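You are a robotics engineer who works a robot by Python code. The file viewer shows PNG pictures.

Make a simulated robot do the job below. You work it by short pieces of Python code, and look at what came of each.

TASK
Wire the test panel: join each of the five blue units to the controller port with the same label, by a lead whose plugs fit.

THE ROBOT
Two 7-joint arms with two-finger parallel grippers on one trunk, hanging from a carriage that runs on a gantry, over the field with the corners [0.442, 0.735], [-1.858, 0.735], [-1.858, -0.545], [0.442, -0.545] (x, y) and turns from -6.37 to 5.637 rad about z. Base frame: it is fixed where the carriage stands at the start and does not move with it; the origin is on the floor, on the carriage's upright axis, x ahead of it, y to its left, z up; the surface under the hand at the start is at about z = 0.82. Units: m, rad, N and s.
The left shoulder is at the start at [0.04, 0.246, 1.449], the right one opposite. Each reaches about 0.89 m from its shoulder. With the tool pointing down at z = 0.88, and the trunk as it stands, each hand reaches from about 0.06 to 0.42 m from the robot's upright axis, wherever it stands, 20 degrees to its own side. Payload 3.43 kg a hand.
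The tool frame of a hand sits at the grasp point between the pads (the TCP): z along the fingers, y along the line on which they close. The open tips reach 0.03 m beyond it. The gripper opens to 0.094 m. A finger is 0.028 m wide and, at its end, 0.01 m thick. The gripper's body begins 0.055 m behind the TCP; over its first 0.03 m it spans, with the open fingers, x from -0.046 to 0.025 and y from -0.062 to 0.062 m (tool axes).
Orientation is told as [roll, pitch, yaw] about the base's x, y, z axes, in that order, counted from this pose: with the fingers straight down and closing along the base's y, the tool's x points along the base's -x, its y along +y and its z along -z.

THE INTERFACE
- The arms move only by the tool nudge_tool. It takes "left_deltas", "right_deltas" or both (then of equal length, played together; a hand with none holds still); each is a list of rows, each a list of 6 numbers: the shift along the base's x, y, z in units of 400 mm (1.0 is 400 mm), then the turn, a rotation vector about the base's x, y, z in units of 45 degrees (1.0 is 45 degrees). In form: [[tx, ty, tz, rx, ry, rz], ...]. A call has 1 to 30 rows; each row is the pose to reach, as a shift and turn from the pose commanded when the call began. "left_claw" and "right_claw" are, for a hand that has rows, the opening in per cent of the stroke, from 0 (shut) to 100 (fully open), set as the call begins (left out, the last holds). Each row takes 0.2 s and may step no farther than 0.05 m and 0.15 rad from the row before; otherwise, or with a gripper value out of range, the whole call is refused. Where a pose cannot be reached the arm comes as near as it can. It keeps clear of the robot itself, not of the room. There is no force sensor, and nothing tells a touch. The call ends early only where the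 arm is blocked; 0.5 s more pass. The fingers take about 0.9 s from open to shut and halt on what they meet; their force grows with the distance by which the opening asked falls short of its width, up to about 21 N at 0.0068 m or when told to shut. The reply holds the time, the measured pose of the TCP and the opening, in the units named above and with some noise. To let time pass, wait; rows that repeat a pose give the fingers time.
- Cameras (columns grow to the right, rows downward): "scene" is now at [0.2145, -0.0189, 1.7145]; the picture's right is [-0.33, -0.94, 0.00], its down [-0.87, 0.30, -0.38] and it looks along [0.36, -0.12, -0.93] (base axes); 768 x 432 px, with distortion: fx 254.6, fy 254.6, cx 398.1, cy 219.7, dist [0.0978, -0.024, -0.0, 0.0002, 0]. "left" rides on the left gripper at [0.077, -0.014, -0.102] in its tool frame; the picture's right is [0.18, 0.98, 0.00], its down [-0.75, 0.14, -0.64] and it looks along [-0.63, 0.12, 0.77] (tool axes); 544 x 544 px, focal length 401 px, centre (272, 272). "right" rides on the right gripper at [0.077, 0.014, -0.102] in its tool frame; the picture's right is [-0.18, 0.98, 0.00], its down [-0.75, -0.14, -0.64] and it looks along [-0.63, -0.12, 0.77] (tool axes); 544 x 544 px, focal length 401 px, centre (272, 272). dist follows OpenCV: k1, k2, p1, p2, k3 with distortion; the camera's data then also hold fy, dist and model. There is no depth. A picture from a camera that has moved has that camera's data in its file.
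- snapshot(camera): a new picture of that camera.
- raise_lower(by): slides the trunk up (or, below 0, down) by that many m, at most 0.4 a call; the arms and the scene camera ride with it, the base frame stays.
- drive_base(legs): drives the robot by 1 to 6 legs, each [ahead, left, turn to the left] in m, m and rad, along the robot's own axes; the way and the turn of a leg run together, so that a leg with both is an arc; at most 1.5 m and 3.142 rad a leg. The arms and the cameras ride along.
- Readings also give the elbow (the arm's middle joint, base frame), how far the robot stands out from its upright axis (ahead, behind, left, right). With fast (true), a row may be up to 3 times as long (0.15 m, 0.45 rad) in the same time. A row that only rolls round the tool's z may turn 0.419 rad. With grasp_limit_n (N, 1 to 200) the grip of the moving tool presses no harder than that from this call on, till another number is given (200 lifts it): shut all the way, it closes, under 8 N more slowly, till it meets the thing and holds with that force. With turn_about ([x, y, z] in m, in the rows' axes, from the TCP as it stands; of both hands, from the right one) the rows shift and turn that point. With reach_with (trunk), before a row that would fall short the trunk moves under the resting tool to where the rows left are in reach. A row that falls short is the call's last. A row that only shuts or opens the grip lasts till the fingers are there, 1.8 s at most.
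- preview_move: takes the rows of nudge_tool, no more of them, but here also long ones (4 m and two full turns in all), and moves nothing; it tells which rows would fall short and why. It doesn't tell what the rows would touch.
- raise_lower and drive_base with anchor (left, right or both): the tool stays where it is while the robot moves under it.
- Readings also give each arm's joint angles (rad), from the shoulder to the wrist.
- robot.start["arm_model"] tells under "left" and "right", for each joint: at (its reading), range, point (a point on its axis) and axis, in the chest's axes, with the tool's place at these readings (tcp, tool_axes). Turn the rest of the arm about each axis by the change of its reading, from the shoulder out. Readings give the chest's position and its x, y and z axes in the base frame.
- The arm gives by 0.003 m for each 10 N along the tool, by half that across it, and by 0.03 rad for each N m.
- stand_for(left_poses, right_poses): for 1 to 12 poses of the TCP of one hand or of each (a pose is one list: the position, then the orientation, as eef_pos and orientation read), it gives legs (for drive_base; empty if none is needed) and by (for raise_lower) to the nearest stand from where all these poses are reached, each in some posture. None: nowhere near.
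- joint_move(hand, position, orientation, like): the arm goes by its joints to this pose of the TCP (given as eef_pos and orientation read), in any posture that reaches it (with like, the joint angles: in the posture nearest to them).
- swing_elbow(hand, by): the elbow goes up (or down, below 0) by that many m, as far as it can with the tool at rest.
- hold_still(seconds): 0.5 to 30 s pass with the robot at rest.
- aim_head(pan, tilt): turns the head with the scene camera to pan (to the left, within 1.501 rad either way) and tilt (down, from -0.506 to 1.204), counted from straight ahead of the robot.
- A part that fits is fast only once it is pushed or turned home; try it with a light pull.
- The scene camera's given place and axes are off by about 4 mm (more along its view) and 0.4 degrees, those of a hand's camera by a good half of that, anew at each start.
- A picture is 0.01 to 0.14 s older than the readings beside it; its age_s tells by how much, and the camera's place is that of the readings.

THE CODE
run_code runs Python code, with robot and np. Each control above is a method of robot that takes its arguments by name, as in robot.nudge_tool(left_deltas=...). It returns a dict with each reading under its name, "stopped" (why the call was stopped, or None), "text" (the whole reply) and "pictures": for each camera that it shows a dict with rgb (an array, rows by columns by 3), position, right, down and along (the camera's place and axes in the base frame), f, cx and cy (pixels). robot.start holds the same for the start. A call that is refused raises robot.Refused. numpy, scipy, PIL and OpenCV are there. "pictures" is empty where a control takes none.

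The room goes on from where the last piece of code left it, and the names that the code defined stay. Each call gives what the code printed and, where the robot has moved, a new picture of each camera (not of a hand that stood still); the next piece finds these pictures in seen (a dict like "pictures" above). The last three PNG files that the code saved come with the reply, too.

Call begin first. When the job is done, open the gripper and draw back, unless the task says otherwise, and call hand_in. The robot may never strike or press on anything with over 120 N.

Request:
begin()

```text
The code runs in /workdir/runs/start0.
time_s: 0.0
left_eef_pos: [0.4583, -0.0721, 1.0956]
left_orientation: [0.001, 0.0, 0.001]
left_finger_gap: 0.094
left_joint angles: [0.438, -0.23, -0.705, 1.517, 0.281, -2.011, 0.473]
left_elbow: [0.1981, 0.1498, 1.1667]
right_eef_pos: [0.3218, -0.4503, 1.1641]
right_orientation: [0.0, -0.001, 0.0]
right_finger_gap: 0.0939
right_joint angles: [-0.183, 1.92, -0.133, 2.201, -1.11, 0.094, 2.231]
right_elbow: [0.0918, -0.5666, 1.5528]
trunk travel left (down, up): [-0.682, 0.099]
robot x, y, heading: [0.0022, -0.0014, -0.003]
stands out: [0.51, 0.094, 0.315, 0.647]
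chest position: [0.0007, -0.0002, 1.4499]
chest axes: [[1.0, 0.0, 0.0], [0.0, 1.0, 0.0], [0.0, 0.0, 1.0]]
head pan, tilt: [-0.333, 1.182]
at 0 s; pictures: scene, right, left
```

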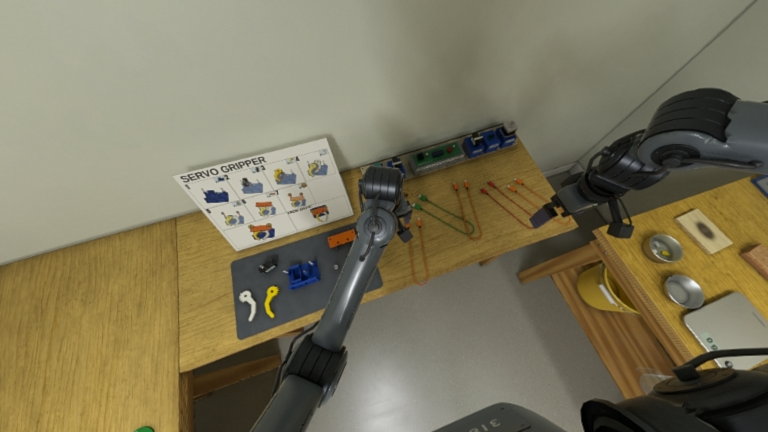

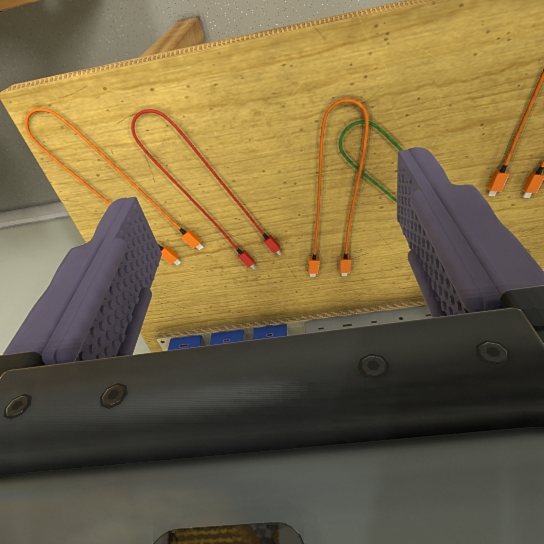

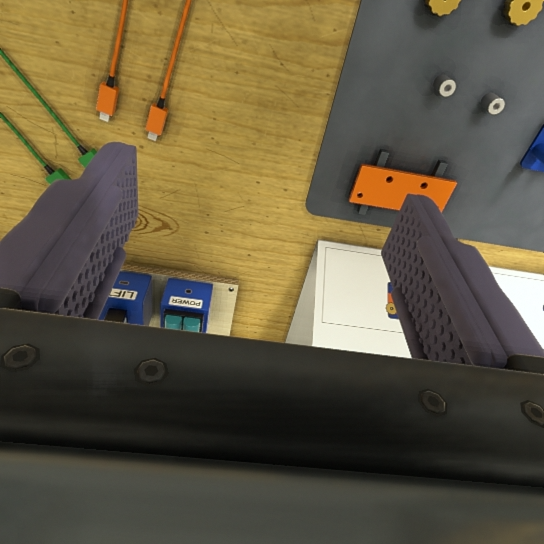

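```python
import json
s=robot.start
for k,v in s.items():
    if k=='pictures':
        for c,p in v.items():
            print(c,{kk:(vv if kk!='rgb' else vv.shape) for kk,vv in p.items()})
    else: print(k,v)
from PIL import Image
im=Image.fromarray(s['pictures']['scene']['rgb']).crop((340,100,600,300)).resize((1300,1000),Image.LANCZOS); im.save('a.png')
```

```text
stopped None
text time_s: 0.0
left_eef_pos: [0.4583, -0.0721, 1.0956]
left_orientation: [0.001, 0.0, 0.001]
left_finger_gap: 0.094
left_joint angles: [0.438, -0.23, -0.705, 1.517, 0.281, -2.011, 0.473]
left_elbow: [0.1981, 0.1498, 1.1667]
right_eef_pos: [0.3218, -0.4503, 1.1641]
right_orientation: [0.0, -0.001, 0.0]
right_finger_gap: 0.0939
right_joint angles: [-0.183, 1.92, -0.133, 2.201, -1.11, 0.094, 2.231]
right_elbow: [0.0918, -0.5666, 1.5528]
trunk travel left (down, up): [-0.682, 0.099]
robot x, y, heading: [0.0022, -0.0014, -0.003]
stands out: [0.51, 0.094, 0.315, 0.647]
chest position: [0.0007, -0.0002, 1.4499]
chest axes: [[1.0, 0.0, 0.0], [0.0, 1.0, 0.0], [0.0, 0.0, 1.0]]
head pan, tilt: [-0.333, 1.182]
time_s 0.0
left_eef_pos [0.4583, -0.0721, 1.0956]
left_orientation [0.001, 0.0, 0.001]
left_finger_gap 0.094
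left_joint angles [0.438, -0.23, -0.705, 1.517, 0.281, -2.011, 0.473]
left_elbow [0.1981, 0.1498, 1.1667]
right_eef_pos [0.3218, -0.4503, 1.1641]
right_orientation [0.0, -0.001, 0.0]
right_finger_gap 0.0939
right_joint angles [-0.183, 1.92, -0.133, 2.201, -1.11, 0.094, 2.231]
right_elbow [0.0918, -0.5666, 1.5528]
trunk travel left (down, up) [-0.682, 0.099]
robot x, y, heading [0.0022, -0.0014, -0.003]
stands out [0.51, 0.094, 0.315, 0.647]
chest position [0.0007, -0.0002, 1.4499]
chest axes [[1.0, 0.0, 0.0], [0.0, 1.0, 0.0], [0.0, 0.0, 1.0]]
head pan, tilt [-0.333, 1.182]
scene {'position': array([ 0.2145, -0.0189,  1.7145]), 'right': array([-0.3279, -0.9447,  0.    ]), 'down': array([-0.8742,  0.3034, -0.3791]), 'along': array([ 0.3581, -0.1243, -0.9254]), 'f': 254.6, 'cx': 398.1, 'cy': 219.7, 'fy': 254.6, 'dist': array([ 0.0978, -0.024 , -0.    ,  0.0002,  0.    ]), 'model': 'radial', 'age_s': 0.07, 'rgb': (432, 768, 3)}
right {'position': array([ 0.2451, -0.4366,  1.2655]), 'right': array([1.853e-01, 9.827e-01, 2.000e-04]), 'down': array([ 0.7535, -0.1422,  0.6419]), 'along': array([ 0.6307, -0.1188, -0.7668]), 'f': 401.1, 'cx': 272.0, 'cy': 272.0, 'age_s': 0.069, 'rgb': (544, 544, 3)}
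left {'position': array([ 0.38  , -0.0863,  1.1989]), 'right': array([-1.836e-01,  9.831e-01,  4.000e-04]), 'down': array([0.7538, 0.1405, 0.642 ]), 'along': array([ 0.631 ,  0.1181, -0.7667]), 'f': 401.1, 'cx': 272.0, 'cy': 272.0, 'age_s': 0.093, 'rgb': (544, 544, 3)}
arm_model {'left': {'at': [0.43808, -0.23073, -0.70546, 1.51652, 0.28047, -2.0101, 0.47316], 'range': [[-1.15192, 2.96706], [-0.40143, 2.56563], [-2.56563, 2.56563], [0.03491, 2.51327], [-1.46608, 1.46608], [-2.00713, 2.00713], [-3.00197, 3.00197]], 'point': [[0.04, 0.1732, 0.0], [0.04, 0.2462, 0.0], [0.082, 0.2229, -0.0896], [0.1995, 0.1489, -0.2843], [0.3947, -0.0391, -0.1969], [0.4577, -0.0713, -0.1637], [0.4577, -0.0713, -0.2187]], 'axis': [[0.0, -1.0, 0.0], [0.9055, 0.0, 0.4242], [-0.413, 0.2288, 0.8815], [-0.6611, -0.7411, -0.1174], [-0.3784, 0.1942, 0.905], [-0.4559, -0.89, 0.0004], [0.0001, 0.0003, 1.0]], 'slides': [False, False, False, False, False, False, False], 'tcp': [0.4577, -0.0714, -0.3537], 'tool_axes': [[-1.0, 0.0002, 0.0001], [0.0002, 1.0, -0.0003], [-0.0001, -0.0003, -1.0]]}, 'right': {'at': [-0.18256, 1.91969, -0.13317, 2.19999, -1.11003, 0.09372, 2.23088], 'range': [[-1.15192, 2.96706], [-0.40143, 2.56563], [-2.56563, 2.56563], [0.03491, 2.51327], [-1.46608, 1.46608], [-2.00713, 2.00713], [-3.00197, 3.00197]], 'point': [[0.04, -0.1732, 0.0], [0.04, -0.2462, 0.0], [0.0463, -0.3417, 0.0342], [0.0908, -0.566, 0.1045], [0.3174, -0.4444, -0.0179], [0.3219, -0.4502, -0.0957], [0.3219, -0.4502, -0.1507]], 'axis': [[0.0, -1.0, 0.0], [-0.9834, 0.0, 0.1816], [0.0621, -0.9397, 0.3362], [0.2998, 0.3389, 0.8918], [0.6105, -0.7865, 0.0936], [0.7899, 0.6132, 0.0001], [0.0001, 0.0001, -1.0]], 'slides': [False, False, False, False, False, False, False], 'tcp': [0.3219, -0.4502, -0.2857], 'tool_axes':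 [[-1.0, 0.0, -0.0001], [0.0, 1.0, 0.0001], [0.0001, 0.0001, -1.0]]}}
at 0 s; pictures: a.png
```

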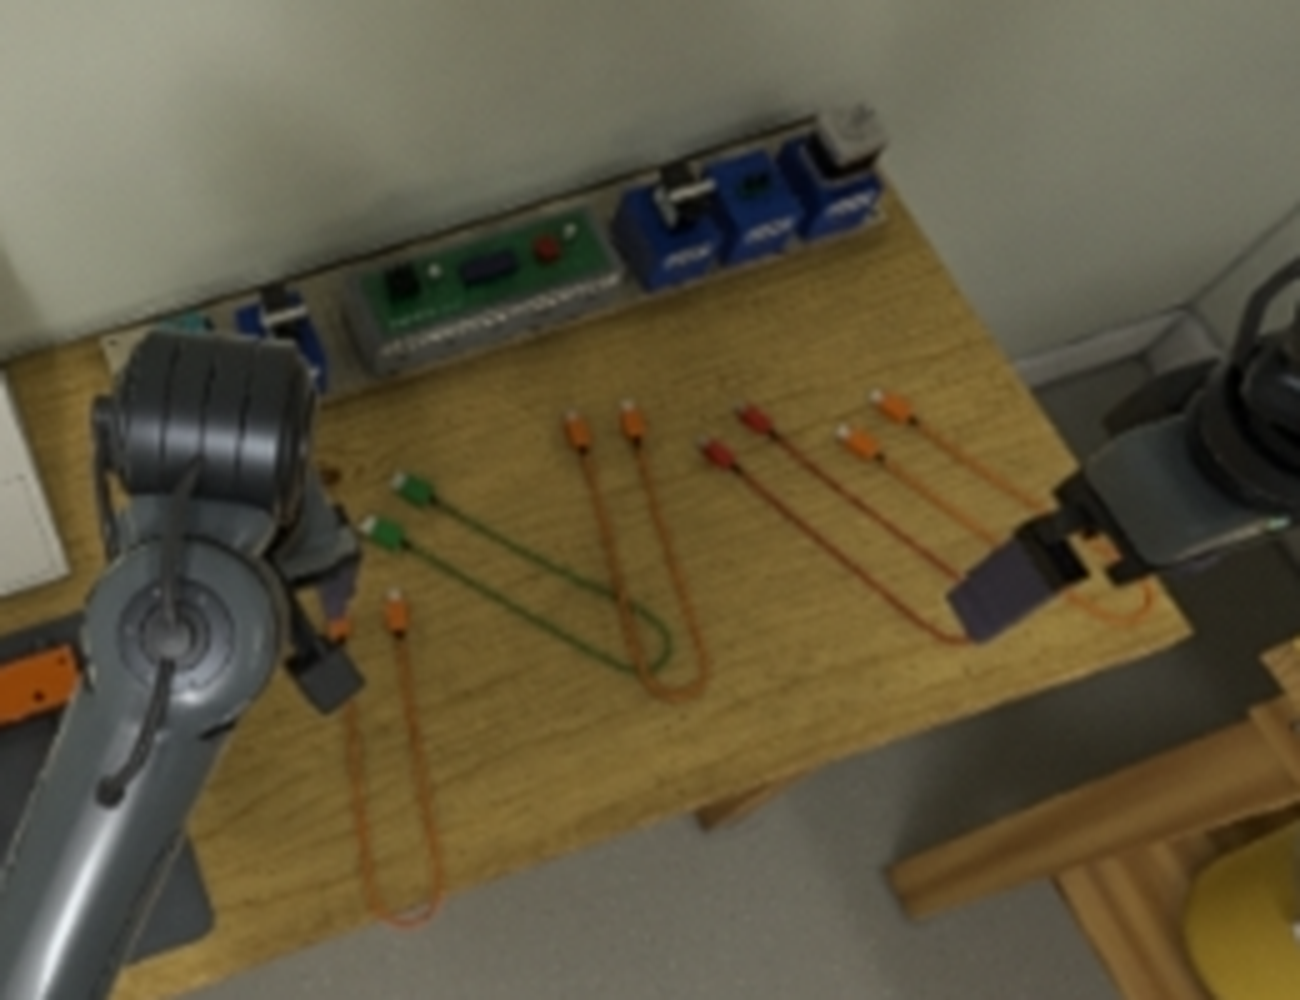

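```python
import cv2, time
from scipy.spatial.transform import Rotation as Rot
from PIL import Image, ImageDraw
def ray(p,u,v):
    if 'dist' in p and p.get('dist') is not None:
        K=np.array([[p['f'],0,p['cx']],[0,p.get('fy',p['f']),p['cy']],[0,0,1]])
        x,y=cv2.undistortPoints(np.array([[[u,v]]],float),K,np.array(p['dist']))[0,0]
    else:
        x,y=(u-p['cx'])/p['f'],(v-p['cy'])/p['f']
    d=np.array(p['right'])*x+np.array(p['down'])*y+np.array(p['along'])
    return np.array(p['position']),d/np.linalg.norm(d)
def onz(p,u,v,z=0.82):
    o,d=ray(p,u,v); return o+d*(z-o[2])/d[2]
def onplane(p,u,v,q,n):
    o,d=ray(p,u,v); return o+d*np.dot(np.array(q)-o,n)/np.dot(d,n)
def proj(p,X):
    X=np.array(X,float)-p['position']
    z=X@p['along']; x=X@p['right']/z; y=X@p['down']/z
    if 'dist' in p:
        k=p['dist']; r2=x*x+y*y; s=1+k[0]*r2+k[1]*r2*r2; x=x*s;y=y*s
    return np.array([p['cx']+p['f']*x,p['cy']+p['f']*y]).T
def tri(obs):
    A=np.zeros((3,3));b=np.zeros(3)
    for p,u,v in obs:
        o,d=ray(p,u,v);M=np.eye(3)-np.outer(d,d);A+=M;b+=M@o
    X=np.linalg.solve(A,b)
    return X,[np.round(proj(p,X)-[u,v],1) for p,u,v in obs]
np.set_printoptions(precision=4,suppress=True,linewidth=160)
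P=robot.start['pictures']
sc=P['scene']
for n,(u,v) in dict(boardL_back=(100,340),boardR_front=(885,215),ctrlL=(375,375),ctrlR=(620,300),tablecorner=(1190,632),tfront=(300,950),o1=(397,610),g1=(385,533),g2=(415,490),o2=(578,432),o3=(632,420),r1=(717,452),r2=(755,418),o4=(860,440),o5=(893,405),back=(820,115)).items():
    print(n,onz(sc,340+u/5,100+v/5))
for u,v in [(314,267),(346,266),(246,258),(272,244),(192,240),(170,255),(498,182),(533,183),(160,340),(425,305),(0,92)]:
    print((u,v),onz(P['right'],u,v))
for u,v in [(106,100),(156,120),(238,285),(88,158),(58,177)]:
    print((u,v),onz(P['left'],u,v))
```

```text
boardL_back [ 0.8292 -0.0663  0.82  ]
boardR_front [ 0.7259 -0.7253  0.82  ]
ctrlL [ 0.7241 -0.2687  0.82  ]
ctrlR [ 0.7238 -0.485   0.82  ]
tablecorner [ 0.3229 -0.7443  0.82  ]
tfront [ 0.3153 -0.0607  0.82  ]
o1 [ 0.5254 -0.212   0.82  ]
g1 [ 0.5885 -0.2262  0.82  ]
g2 [ 0.6156 -0.2616  0.82  ]
o2 [ 0.621  -0.4025  0.82  ]
o3 [ 0.6167 -0.447   0.82  ]
r1 [ 0.5683 -0.497   0.82  ]
r2 [ 0.586  -0.5383  0.82  ]
o4 [ 0.5411 -0.6049  0.82  ]
o5 [ 0.5606 -0.6436  0.82  ]
back [ 0.8394 -0.7239  0.82  ]
(314, 267) [ 0.6135 -0.4447  0.82  ]
(346, 266) [ 0.6202 -0.3995  0.82  ]
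(246, 258) [ 0.5795 -0.5368  0.82  ]
(272, 244) [ 0.5624 -0.4964  0.82  ]
(192, 240) [ 0.5357 -0.6019  0.82  ]
(170, 255) [ 0.5546 -0.6401  0.82  ]
(498, 182) [ 0.522  -0.2082  0.82  ]
(533, 183) [ 0.5313 -0.166   0.82  ]
(160, 340) [ 0.7236 -0.7191  0.82  ]
(425, 305) [ 0.7215 -0.2841  0.82  ]
(0, 92) [ 0.3156 -0.7412  0.82  ]
(106, 100) [ 0.5195 -0.2132  0.82  ]
(156, 120) [ 0.5295 -0.1686  0.82  ]
(238, 285) [ 0.7208 -0.0663  0.82  ]
(88, 158) [ 0.5799 -0.2351  0.82  ]
(58, 177) [ 0.6069 -0.2676  0.82  ]
at 0 s; pictures: none, as the robot has not moved
```

```python
r=robot.aim_head(pan=-1.2,tilt=0.6); Image.fromarray(robot.snapshot(camera='scene')['pictures']['scene']['rgb']).save('a.png'); pr=robot.snapshot(camera='scene')['pictures']['scene']
r=robot.aim_head(pan=1.0,tilt=0.7); Image.fromarray(robot.snapshot(camera='scene')['pictures']['scene']['rgb']).save('b.png')
r=robot.aim_head(pan=-0.4,tilt=0.8); print(r['text'])
```

```text
time_s: 6.0
left_eef_pos: [0.4583, -0.0721, 1.0956]
left_orientation: [0.001, 0.0, 0.001]
left_finger_gap: 0.094
left_joint angles: [0.438, -0.23, -0.705, 1.517, 0.281, -2.011, 0.473]
left_elbow: [0.1981, 0.1498, 1.1667]
right_eef_pos: [0.3218, -0.4503, 1.1641]
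right_orientation: [0.0, -0.001, 0.0]
right_finger_gap: 0.0939
right_joint angles: [-0.183, 1.92, -0.133, 2.201, -1.11, 0.094, 2.231]
right_elbow: [0.0918, -0.5666, 1.5528]
trunk travel left (down, up): [-0.682, 0.099]
robot x, y, heading: [0.0022, -0.0014, -0.003]
stands out: [0.51, 0.094, 0.315, 0.647]
chest position: [0.0007, -0.0002, 1.4499]
chest axes: [[1.0, 0.0, 0.0], [0.0, 1.0, 0.0], [0.0, 0.0, 1.0]]
head pan, tilt: [-0.4, 0.799]
at 6 s; pictures: scene, a.png, b.png
```

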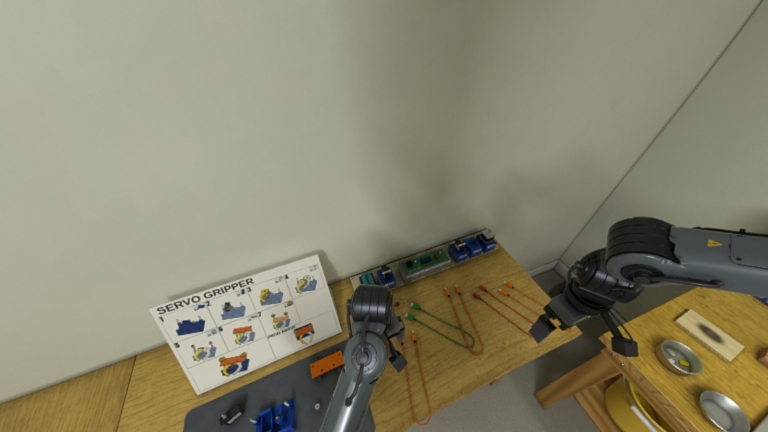

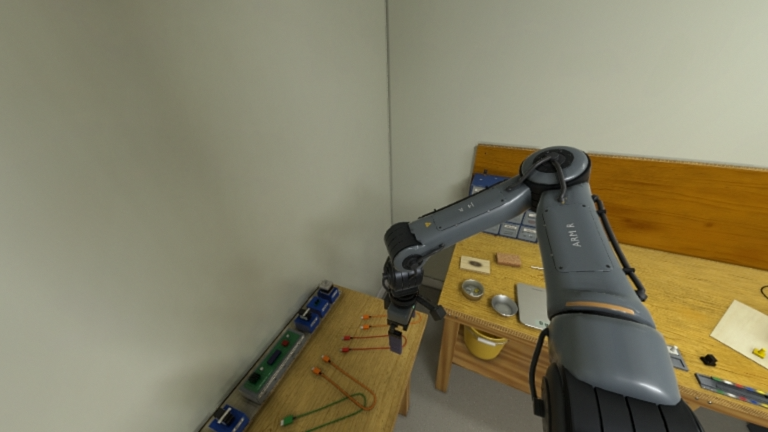

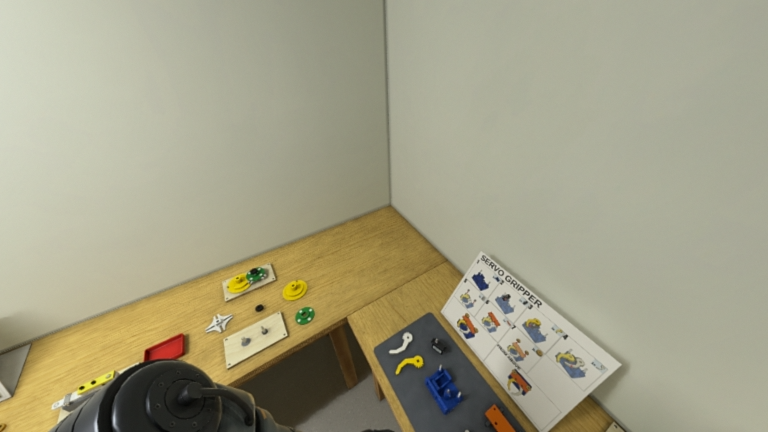

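```python
R0=np.diag([-1.,1,-1])
def Rof(o): return Rot.from_euler('xyz',o).as_matrix()@R0
def oof(R): return Rot.from_matrix(R@R0.T).as_euler('xyz')
S={'r':r}
def upd(r):
    S['r']=r
    if r.get('stopped'): print('STOPPED',r['stopped'])
    return r
def pose(h):
    r=S['r']; return np.array(r[h+'_eef_pos']),Rof(r[h+'_orientation'])
def st(h=None):
    r=S['r']
    for k in ([h] if h else ['left','right']):
        print(k,r[k+'_eef_pos'],r[k+'_orientation'],'gap',r[k+'_finger_gap'],'q',r[k+'_joint angles'],'el',r[k+'_elbow'])
    print('t',r['time_s'],'base',r['robot x, y, heading'],'chest',r['chest position'])
def mkrows(p0,Ra,wps,step=0.04,rstep=0.12):
    rows=[];pp,Rp=p0,Ra
    for p,R in wps:
        p=np.array(p,float)
        rv=Rot.from_matrix(R@Rp.T).as_rotvec()
        n=max(1,int(np.ceil(max(np.linalg.norm(p-pp)/step,np.linalg.norm(rv)/rstep))))
        for i in range(1,n+1):
            pi=pp+(p-pp)*i/n; Ri=Rot.from_rotvec(rv*i/n).as_matrix()@Rp
            rows.append(list((pi-p0)/0.4)+list(Rot.from_matrix(Ri@Ra.T).as_rotvec()/(np.pi/4)))
        pp,Rp=p,R
    return [[float(x) for x in q] for q in rows]
def prev(h,p,o):
    p0,Ra=pose(h); rows=mkrows(p0,Ra,[(p,Rof(o))])
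    if len(rows)>30: rows=rows[::2]+[rows[-1]]
    return robot.preview_move(**{h+'_deltas':rows})['text']
r=upd(robot.drive_base(legs=[[0.17,-0.36,0]])); print(r['text'])
r=upd(robot.aim_head(pan=0,tilt=1.05))
print(robot.stand_for(left_poses=[[0.6,-0.15,0.9,0,-0.5,0],[0.69,-0.15,0.85,0,0,0],[0.69,-0.4,0.85,0,0,0],[0.5,-0.2,0.83,0,0,0]],right_poses=[[0.6,-0.65,0.9,0,-0.5,0],[0.69,-0.68,0.85,0,0,0],[0.69,-0.35,0.85,0,0,0],[0.53,-0.6,0.83,0,0,0]]))
```

```text
time_s: 8.6
left_eef_pos: [0.6282, -0.4311, 1.0962]
left_orientation: [-0.002, 0.0, 0.007]
left_finger_gap: 0.094
left_joint angles: [0.438, -0.23, -0.705, 1.517, 0.281, -2.011, 0.473]
left_elbow: [0.3691, -0.214, 1.1645]
right_eef_pos: [0.4932, -0.8122, 1.1633]
right_orientation: [-0.001, 0.0, 0.007]
right_finger_gap: 0.0939
right_joint angles: [-0.183, 1.92, -0.133, 2.201, -1.11, 0.094, 2.231]
right_elbow: [0.2635, -0.9272, 1.5559]
trunk travel left (down, up): [-0.682, 0.099]
robot x, y, heading: [0.1703, -0.3651, 0.006]
stands out: [0.51, 0.094, 0.315, 0.647]
chest position: [0.1689, -0.3631, 1.4484]
chest axes: [[1.0, 0.0064, 0.0001], [-0.0064, 1.0, -0.0001], [-0.0001, 0.0001, 1.0]]
head pan, tilt: [-0.4, 0.799]
{'stopped': None, 'text': 'legs: [[0.15, 0.0, 0.0]]\nby: -0.1', 'legs': [[0.15, 0.0, 0.0]], 'by': -0.1, 'pictures': {}}
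at 10 s; pictures: scene, right, left
```

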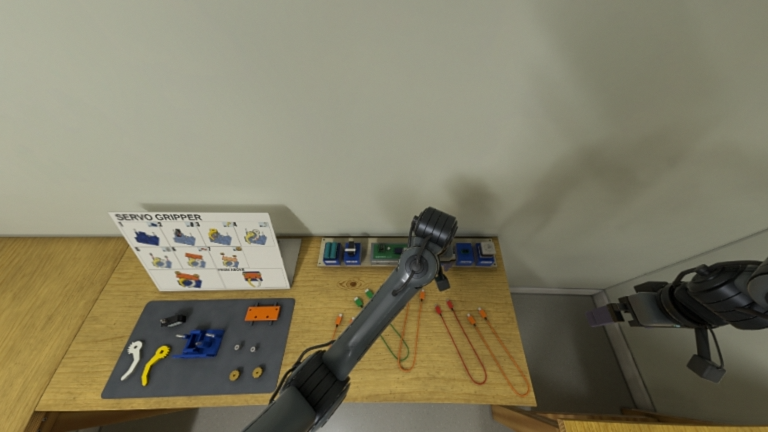

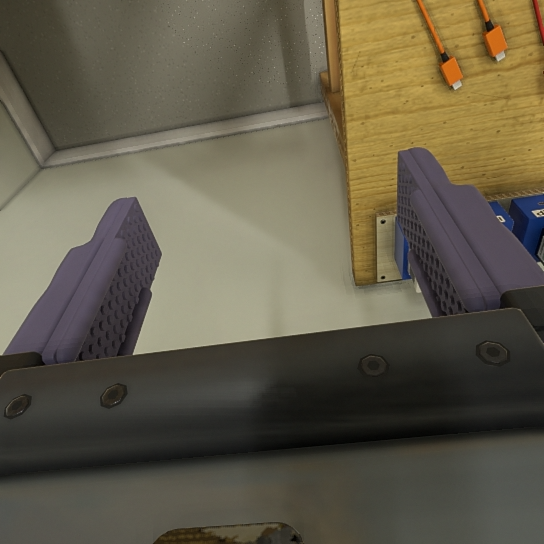

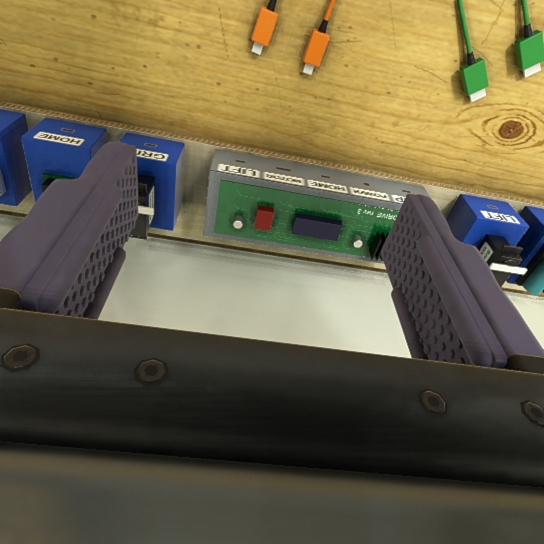

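```python
AM=robot.start['arm_model']
def fk(h,q,full=False):
    m=AM[h]; R=np.eye(3); t=np.zeros(3); pts=[]
    for i in range(7):
        a=np.array(m['axis'][i]);a=a/np.linalg.norm(a);p=np.array(m['point'][i])
        pts.append(R@p+t)
        Ri=Rot.from_rotvec(a*(q[i]-m['at'][i])).as_matrix()
        t=t+R@(p-Ri@p); R=R@Ri
    T=R@np.array(m['tcp'])+t; Rt=R@np.array(m['tool_axes']).T
    return (T,Rt,pts) if full else (T,Rt)
from scipy.optimize import least_squares
def ik(h,p,R,chest,q0,w=0.02):
    rg=np.array(AM[h]['range']);mid=rg.mean(1);half=(rg[:,1]-rg[:,0])/2
    def f(q):
        T,Rt=fk(h,q)
        return np.r_[(T+chest-p)*10,Rot.from_matrix(Rt@R.T).as_rotvec()*3,w*((q-mid)/half)**3]
    s=least_squares(f,np.clip(q0,rg[:,0]+1e-3,rg[:,1]-1e-3),bounds=(rg[:,0],rg[:,1]),max_nfev=60)
    q=s.x; e=np.linalg.norm(f(q)[:6]); marg=np.min(np.minimum(q-rg[:,0],rg[:,1]-q))
    return q,e,marg,fk(h,q,True)[2][3]+chest
qR=np.array(S['r']['right_joint angles'])
for ch in ([0.2,-0.39,1.3],[0.27,-0.39,1.3],[0.27,-0.39,1.2],[0.2,-0.39,1.2]):
    print(ch)
    for p,o in [([0.68,-0.68,0.85],[0,0,0]),([0.68,-0.4,0.85],[0,0,0]),([0.68,-0.3,0.85],[0,0,0]),([0.53,-0.6,0.83],[0,0,-0.7]),([0.62,-0.5,0.88],[0,-0.5,0])]:
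        q,e,m,el=ik('right',np.array(p),Rof(o),np.array(ch),np.array([0.5,1.0,0,1.2,-0.5,0.5,1.0]))
        print(p,o,q.round(2),round(e,3),round(m,2),el.round(2))
```

```text
[0.2, -0.39, 1.3]
[0.68, -0.68, 0.85] [0, 0, 0] [ 1.35  0.79 -1.84  1.57 -1.15 -0.15  2.33] 0.0 0.32 [ 0.49 -0.86  1.24]
[0.68, -0.4, 0.85] [0, 0, 0] [ 0.34 -0.12 -0.61  1.44  0.44 -1.8   0.18] 0.0 0.2 [ 0.38 -0.58  0.99]
[0.68, -0.3, 0.85] [0, 0, 0] [ 0.42 -0.3  -0.63  1.2   0.16 -1.72  0.53] 0.0 0.1 [ 0.39 -0.52  1.02]
[0.53, -0.6, 0.83] [0, 0, -0.7] [ 0.39  0.81 -0.85  1.94 -1.47 -0.73  3.  ] 0.372 0.0 [ 0.36 -0.86  1.08]
[0.62, -0.5, 0.88] [0, -0.5, 0] [ 0.05  0.41 -0.65  2.08 -0.2  -1.48  0.95] 0.0 0.43 [ 0.28 -0.75  0.98]
[0.27, -0.39, 1.3]
[0.68, -0.68, 0.85] [0, 0, 0] [ 1.31  0.93 -1.83  1.83 -1.16 -0.27  2.43] 0.0 0.31 [ 0.53 -0.89  1.23]
[0.68, -0.4, 0.85] [0, 0, 0] [ 0.19 -0.02 -0.71  1.68  0.4  -1.86  0.32] 0.0 0.14 [ 0.4  -0.61  0.97]
[0.68, -0.3, 0.85] [0, 0, 0] [ 0.29 -0.2  -0.83  1.44  0.39 -1.8   0.46] 0.0 0.2 [ 0.43 -0.55  0.99]
[0.53, -0.6, 0.83] [0, 0, -0.7] [ 0.08  0.84 -0.66  2.14 -1.47 -0.87  3.  ] 0.405 0.0 [ 0.35 -0.87  1.06]
[0.62, -0.5, 0.88] [0, -0.5, 0] [ 0.07  0.62 -0.89  2.24 -0.17 -1.5   1.2 ] 0.0 0.27 [ 0.35 -0.81  1.01]
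[0.27, -0.39, 1.2]
[0.68, -0.68, 0.85] [0, 0, 0] [ 1.71  0.96 -2.03  2.02 -1.23 -0.08  2.6 ] 0.0 0.24 [ 0.53 -0.9   1.22]
[0.68, -0.4, 0.85] [0, 0, 0] [ 0.18 -0.11 -0.56  1.87  0.   -2.01  0.57] 0.275 0.0 [ 0.39 -0.58  0.87]
[0.68, -0.3, 0.85] [0, 0, 0] [ 0.31 -0.27 -0.7   1.63  0.   -2.01  0.74] 0.107 0.0 [ 0.43 -0.53  0.9 ]
[0.53, -0.6, 0.83] [0, 0, -0.7] [-0.01  1.03 -0.42  2.39 -1.47 -0.63  3.  ] 0.913 0.0 [ 0.34 -0.92  1.02]
[0.62, -0.5, 0.88] [0, -0.5, 0] [ 0.09  0.51 -0.81  2.44  0.1  -1.8   0.83] 0.0 0.07 [ 0.36 -0.78  0.9 ]
[0.2, -0.39, 1.2]
[0.68, -0.68, 0.85] [0, 0, 0] [ 1.7   0.83 -2.02  1.75 -1.21  0.02  2.48] 0.0 0.26 [ 0.49 -0.87  1.22]
[0.68, -0.4, 0.85] [0, 0, 0] [ 0.36 -0.19 -0.46  1.63  0.   -2.01  0.49] 0.109 0.0 [ 0.38 -0.56  0.9 ]
[0.68, -0.3, 0.85] [0, 0, 0] [ 0.54 -0.27 -0.75  1.37  0.47 -1.98  0.34] 0.0 0.03 [ 0.42 -0.52  0.94]
[0.53, -0.6, 0.83] [0, 0, -0.7] [ 0.51  1.01 -0.82  2.14 -1.47 -0.46  3.  ] 0.87 0.0 [ 0.36 -0.91  1.04]
[0.62, -0.5, 0.88] [0, -0.5, 0] [ 0.19  0.4  -0.75  2.26  0.31 -1.77  0.52] 0.0 0.24 [ 0.32 -0.75  0.89]
at 10 s; pictures: none, as the robot has not moved
```

```python
def move(h,wps,claw=None,step=0.04,rstep=0.12,hold=0,**kw):
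    p0,Ra=pose(h)
    wps=[(np.array(p,float),(Rof(o) if np.size(o)==3 else o)) for p,o in wps]
    rows=mkrows(p0,Ra,wps,step,rstep); rows+= [rows[-1]]*hold
    assert len(rows)<=30,len(rows)
    a={h+'_deltas':rows}
    if claw is not None: a[h+'_claw']=claw
    r=upd(robot.nudge_tool(**a,**kw))
    p,R=pose(h); e=p-wps[-1][0]; er=Rot.from_matrix(R@wps[-1][1].T).as_rotvec()
    if np.linalg.norm(e)>0.004 or np.linalg.norm(er)>0.03: print('OFF',e,er,r['text'][-300:])
    return r
def snap(c): return robot.snapshot(camera=c)['pictures'][c]
def show(p,name,box=None,sc=2,rot=False):
    im=Image.fromarray(p['rgb'])
    if box: im=im.crop(box)
    im=im.resize((int(im.width*sc),int(im.height*sc)),Image.BICUBIC)
    if rot: im=im.rotate(180)
    im.save(name)
move('left',[([0.58,-0.17,1.1],[0,-0.5,0])])
upd(robot.raise_lower(by=-0.1)); st()
print(prev('left',[0.63,-0.14,0.89],[0,-0.55,0]))
```

```text
left [0.578, -0.1703, 0.9983] [0.002, -0.5, 0.001] gap 0.094 q [-0.134, 0.321, -0.389, 2.313, 0.304, -1.611, 0.19] el [0.1932, -0.0215, 1.026]
right [0.4946, -0.8131, 1.0639] [0.001, 0.0, 0.007] gap 0.0939 q [-0.18, 1.922, -0.134, 2.201, -1.11, 0.094, 2.231] el [0.2655, -0.9294, 1.4546]
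t 13.6 base [0.1705, -0.3655, 0.006] chest [0.17, -0.3647, 1.3514]
every row is in reach
at 14 s; pictures: scene, right, left
```

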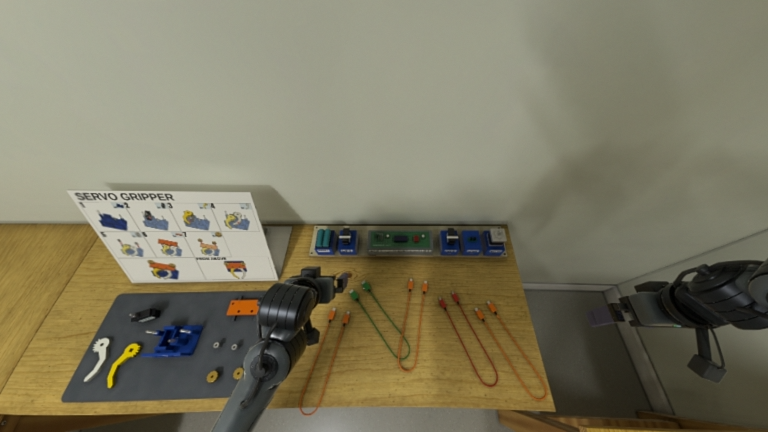

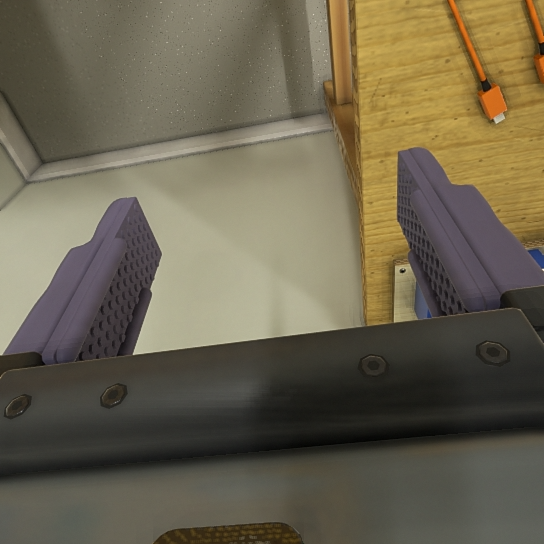

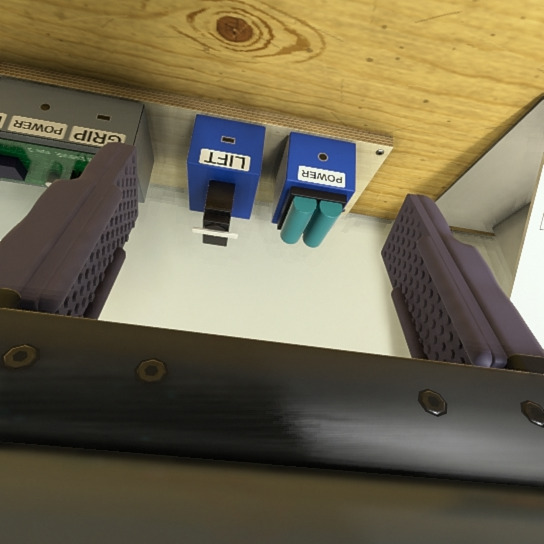

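```python
V={}
move('left',[([0.665,-0.15,0.885],[0,-0.5,0])]); st('left')
V['L1']=snap('left'); show(V['L1'],'a.png',(0,0,544,360),2.2,True)
move('left',[([0.665,-0.32,0.885],[0,-0.5,0])]); st('left')
V['L2']=snap('left'); show(V['L2'],'b.png',(0,0,544,360),2.2,True)
move('left',[([0.665,-0.42,0.885],[0,-0.5,0])]); st('left')
V['L3']=snap('left'); show(V['L3'],'c.png',(0,0,544,360),2.2,True)
```

```text
left [0.6642, -0.1508, 0.8858] [0.002, -0.5, -0.001] gap 0.094 q [-0.065, 0.03, -0.155, 1.845, 0.19, -1.276, -0.044] el [0.2201, -0.1123, 1.0106]
t 14.8 base [0.1705, -0.3655, 0.006] chest [0.1699, -0.3646, 1.3514]
left [0.6658, -0.3204, 0.884] [0.003, -0.5, 0.001] gap 0.094 q [0.208, 0.108, -0.808, 1.649, 0.607, -1.326, 0.206] el [0.2975, -0.0997, 1.0197]
t 16.2 base [0.1705, -0.3655, 0.006] chest [0.17, -0.3645, 1.3513]
left [0.6665, -0.4194, 0.8841] [-0.004, -0.502, 0.004] gap 0.094 q [0.346, -0.059, -0.99, 1.417, 0.691, -1.319, 0.304] el [0.338, -0.1611, 1.0381]
t 17.2 base [0.1705, -0.3655, 0.006] chest [0.17, -0.3645, 1.3514]
at 17 s; pictures: scene, left, a.png, b.png, c.png
```

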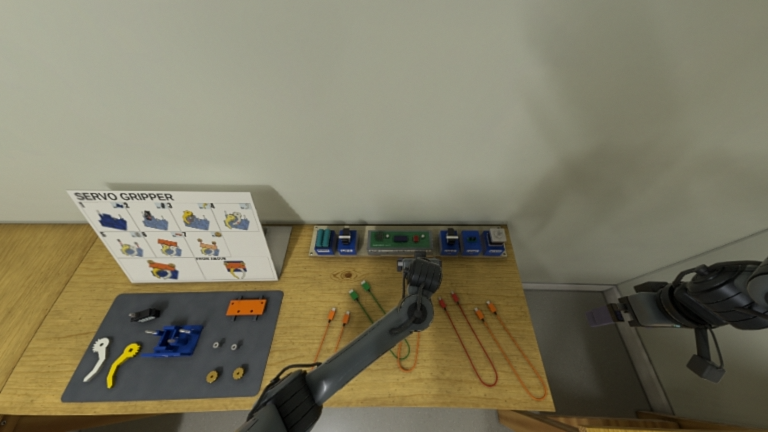

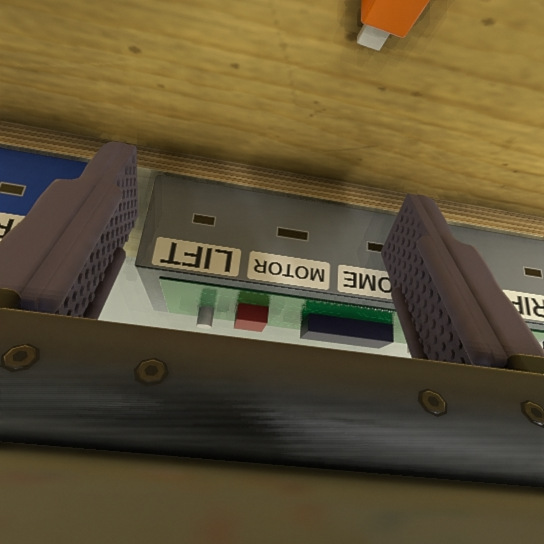

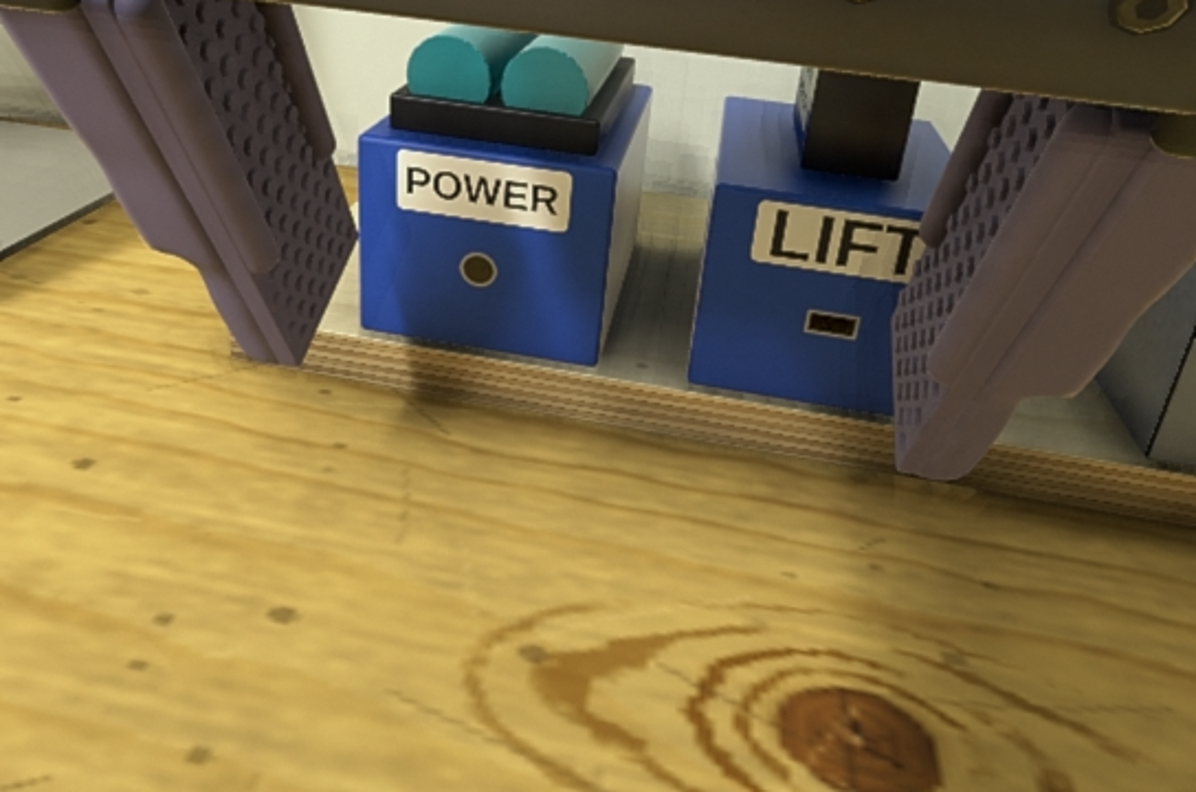

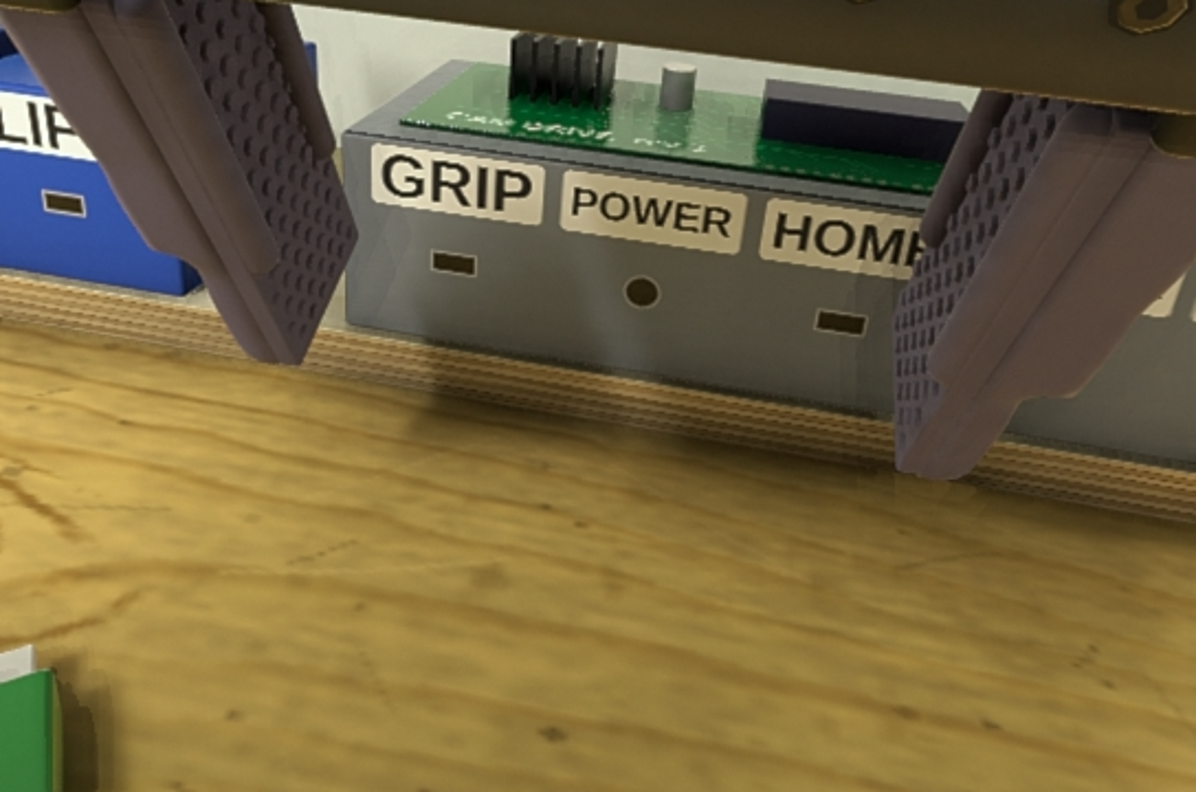

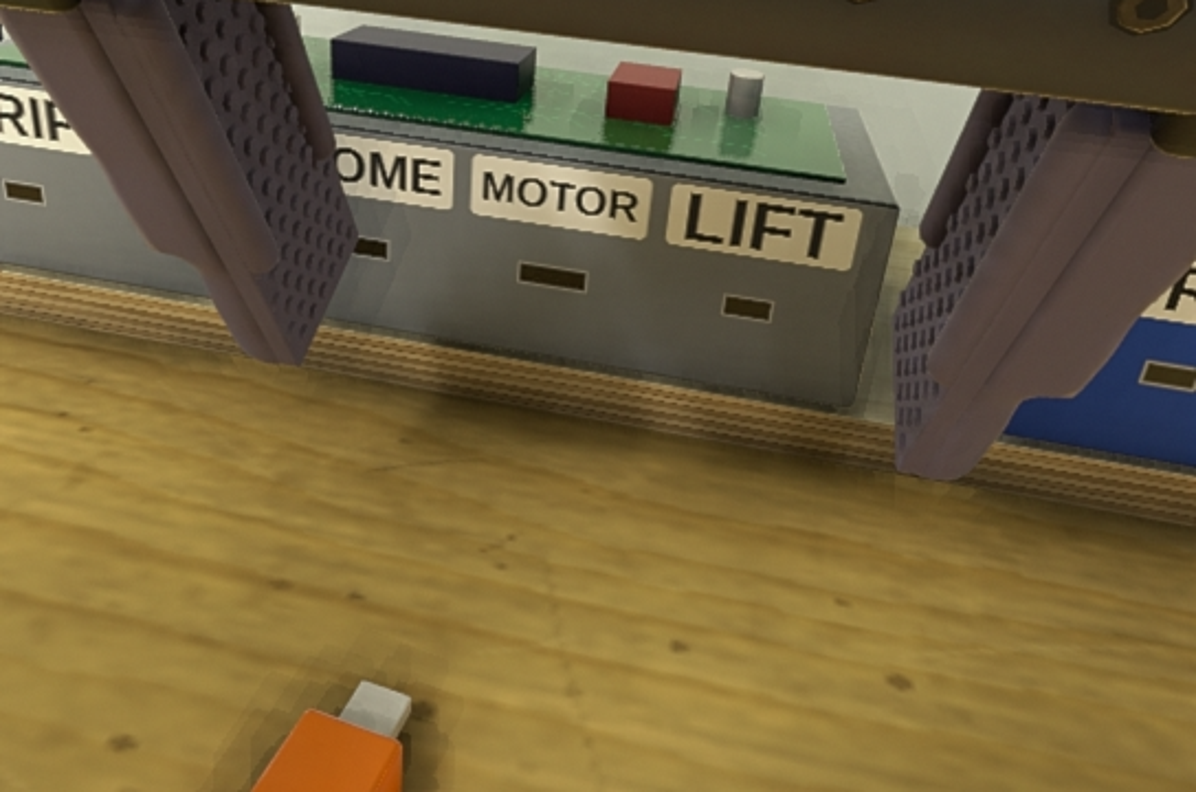

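```python
move('left',[([0.62,-0.42,0.95],[0,-0.5,0]),([0.56,-0.12,1.0],[0,-0.3,0])]); st('left')
print(prev('right',[0.6,-0.65,0.98],[0,-0.5,0]))
move('right',[([0.6,-0.65,0.98],[0,-0.5,0])]); st('right')
print(prev('right',[0.665,-0.65,0.885],[0,-0.5,0]))
```

```text
OFF [ 0.0052 -0.0379 -0.0064] [-0.003  -0.029  -0.0079] f: [0.0, -3.142]
trunk travel left (down, up): [-0.582, 0.199]
robot x, y, heading: [0.1705, -0.3655, 0.006]
stands out: [0.422, 0.094, 0.324, 0.647]
chest position: [0.1693, -0.3648, 1.3495]
chest axes: [[1.0, 0.0063, 0.0001], [-0.0063, 1.0, 0.0], [-0.0001, 0.0, 1.0]]
head pan, tilt: [0.002, 1.051]
left [0.5652, -0.1579, 0.9936] [-0.003, -0.329, -0.007] gap 0.094 q [-0.152, 0.075, -0.157, 2.29, 0.002, -1.803, 0.161] el [0.1854, -0.0967, 1.0119]
t 20.6 base [0.1705, -0.3655, 0.006] chest [0.1693, -0.3648, 1.3495]
every row is in reach
right [0.5981, -0.6515, 0.9771] [-0.005, -0.499, -0.001] gap 0.0939 q [-1.138, 2.265, 0.471, 2.225, -0.538, -0.635, 2.587] el [0.4301, -0.8594, 1.4177]
t 22.3 base [0.1705, -0.3655, 0.006] chest [0.1692, -0.3648, 1.3495]
right hand would fall short: row 2, 3 (row 2: joint 1, 2 at its end (1 is at the shoulder); short by 0.027 m and 0.0 rad; another posture of the arm reaches the last pose; with reach_with the robot looks for a place from which the rows are in reach)
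at 22 s; pictures: scene, right, left
```

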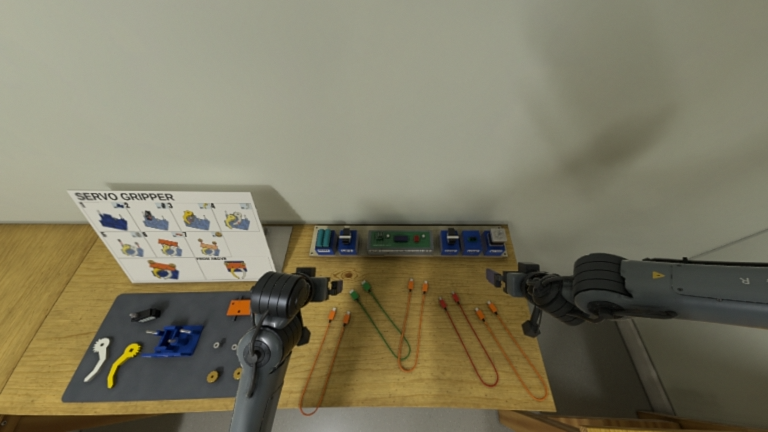

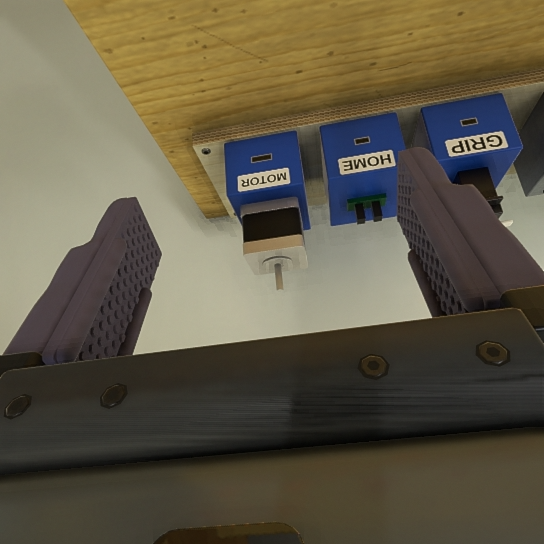

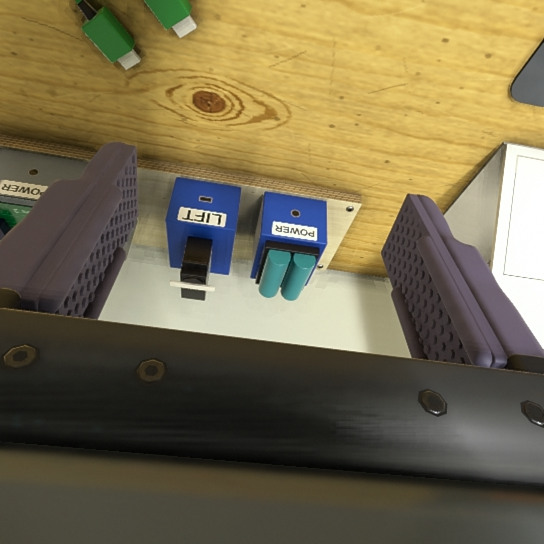

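```python
def move(h,wps,claw=None,step=0.04,rstep=0.12,hold=0,**kw):
    p0,Ra=pose(h)
    wps=[(np.array(p,float),(Rof(o) if np.size(o)==3 else o)) for p,o in wps]
    rows=mkrows(p0,Ra,wps,step,rstep); rows+= [rows[-1]]*hold
    assert len(rows)<=30,len(rows)
    a={h+'_deltas':rows}
    if claw is not None: a[h+'_claw']=claw
    r=upd(robot.nudge_tool(**a,**kw))
    p,R=pose(h); e=p-wps[-1][0]; er=Rot.from_matrix(R@wps[-1][1].T).as_rotvec()
    if np.linalg.norm(e)>0.004 or np.linalg.norm(er)>0.03: print('OFF',e,er,r['text'])
    return r
V['R0']=seen['right']; V['L0']=seen['left']
ch=np.array(S['r']['chest position'])
print(ik('right',np.array([0.6,-0.65,1.05]),Rof([0,-0.5,0]),ch,np.array([-0.134, 0.5, -0.6, 2.2, 0.0, -1.5, 0.5])))
move('right',[([0.58,-0.65,1.05],[0,-0.5,0])]); st('right')
try:
    r=upd(robot.joint_move(hand='right',position=[0.6,-0.63,1.02],orientation=[0,-0.5,0],like=[0.1,0.6,-0.8,2.1,0.2,-1.4,0.7])); print(r['text'])
except robot.Refused as e: print(e)
```

```text
(array([-0.0498,  0.2437, -0.1269,  2.3322,  0.6626, -1.797 , -0.4127]), np.float64(0.00022893402511192735), np.float64(0.18102881046711472), array([ 0.2237, -0.689 ,  1.0186]))
right [0.5808, -0.6502, 1.0528] [0.009, -0.503, -0.003] gap 0.0939 q [-0.874, 2.189, 0.471, 2.395, -0.747, -0.538, 2.714] el [0.3881, -0.8777, 1.4632]
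t 23.1 base [0.1705, -0.3655, 0.006] chest [0.1693, -0.3647, 1.3494]
time_s: 28.4
left_eef_pos: [0.566, -0.1595, 0.9947]
left_orientation: [-0.001, -0.329, -0.007]
left_finger_gap: 0.094
left_joint angles: [-0.154, 0.068, -0.152, 2.288, -0.019, -1.801, 0.173]
left_elbow: [0.1891, -0.1003, 1.0112]
right_eef_pos: [0.6, -0.6296, 1.0186]
right_orientation: [-0.002, -0.496, 0.001]
right_finger_gap: 0.0939
right_joint angles: [-0.134, -0.068, 0.096, 2.309, -0.007, -1.676, -0.106]
right_elbow: [0.1954, -0.5918, 1.0102]
trunk travel left (down, up): [-0.582, 0.199]
robot x, y, heading: [0.1705, -0.3655, 0.006]
stands out: [0.456, 0.094, 0.321, 0.331]
chest position: [0.1692, -0.3647, 1.3499]
chest axes: [[1.0, 0.0064, 0.0], [-0.0064, 1.0, 0.0001], [0.0, -0.0001, 1.0]]
head pan, tilt: [0.002, 1.051]
at 28 s; pictures: scene, right
```

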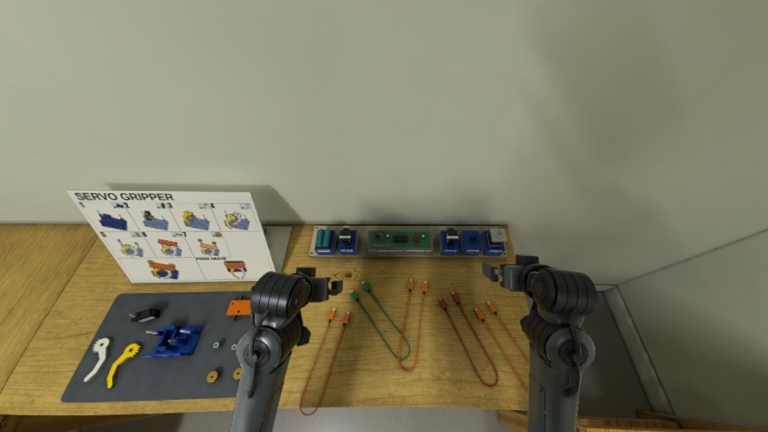

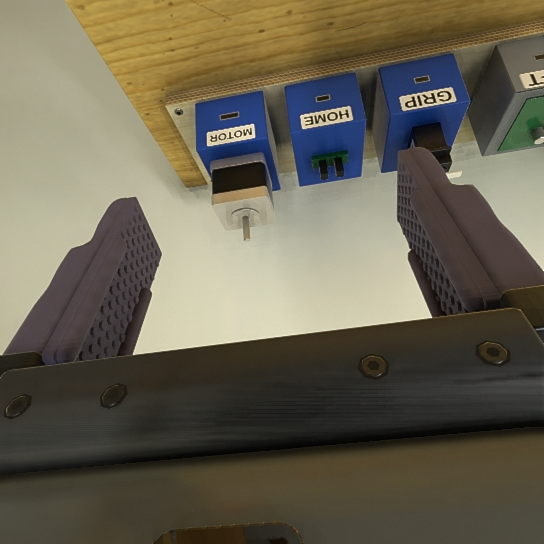

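```python
V['R1']=seen['right']
move('right',[([0.665,-0.635,0.885],[0,-0.5,0])],hold=1); st('right')
V['R2']=snap('right'); show(V['R2'],'a.png',(0,0,544,360),2.2,True)
move('right',[([0.665,-0.555,0.885],[0,-0.5,0])],hold=1); st('right')
V['R3']=snap('right'); show(V['R3'],'b.png',(0,0,544,360),2.2,True)
move('right',[([0.665,-0.41,0.885],[0,-0.5,0])],hold=1); st('right')
V['R4']=snap('right'); show(V['R4'],'c.png',(0,0,544,360),2.2,True)
```

```text
right [0.6647, -0.6368, 0.8857] [0.001, -0.502, 0.002] gap 0.0939 q [-0.075, -0.079, 0.134, 1.861, -0.019, -1.279, -0.134] el [0.2157, -0.5864, 1.01]
t 29.5 base [0.1705, -0.3655, 0.006] chest [0.1693, -0.3647, 1.3499]
right [0.6643, -0.5544, 0.8845] [-0.001, -0.503, 0.003] gap 0.0939 q [-0.056, 0.073, -0.244, 1.845, 0.246, -1.278, 0.014] el [0.2194, -0.629, 1.0099]
t 30.7 base [0.1705, -0.3655, 0.006] chest [0.1693, -0.3648, 1.3499]
right [0.6674, -0.4104, 0.8867] [0.001, -0.503, 0.003] gap 0.0939 q [0.204, 0.12, -0.789, 1.663, 0.586, -1.333, 0.22] el [0.3002, -0.6267, 1.0236]
t 32.3 base [0.1705, -0.3655, 0.006] chest [0.1692, -0.3647, 1.3499]
at 32 s; pictures: scene, right, a.png, b.png, c.png
```

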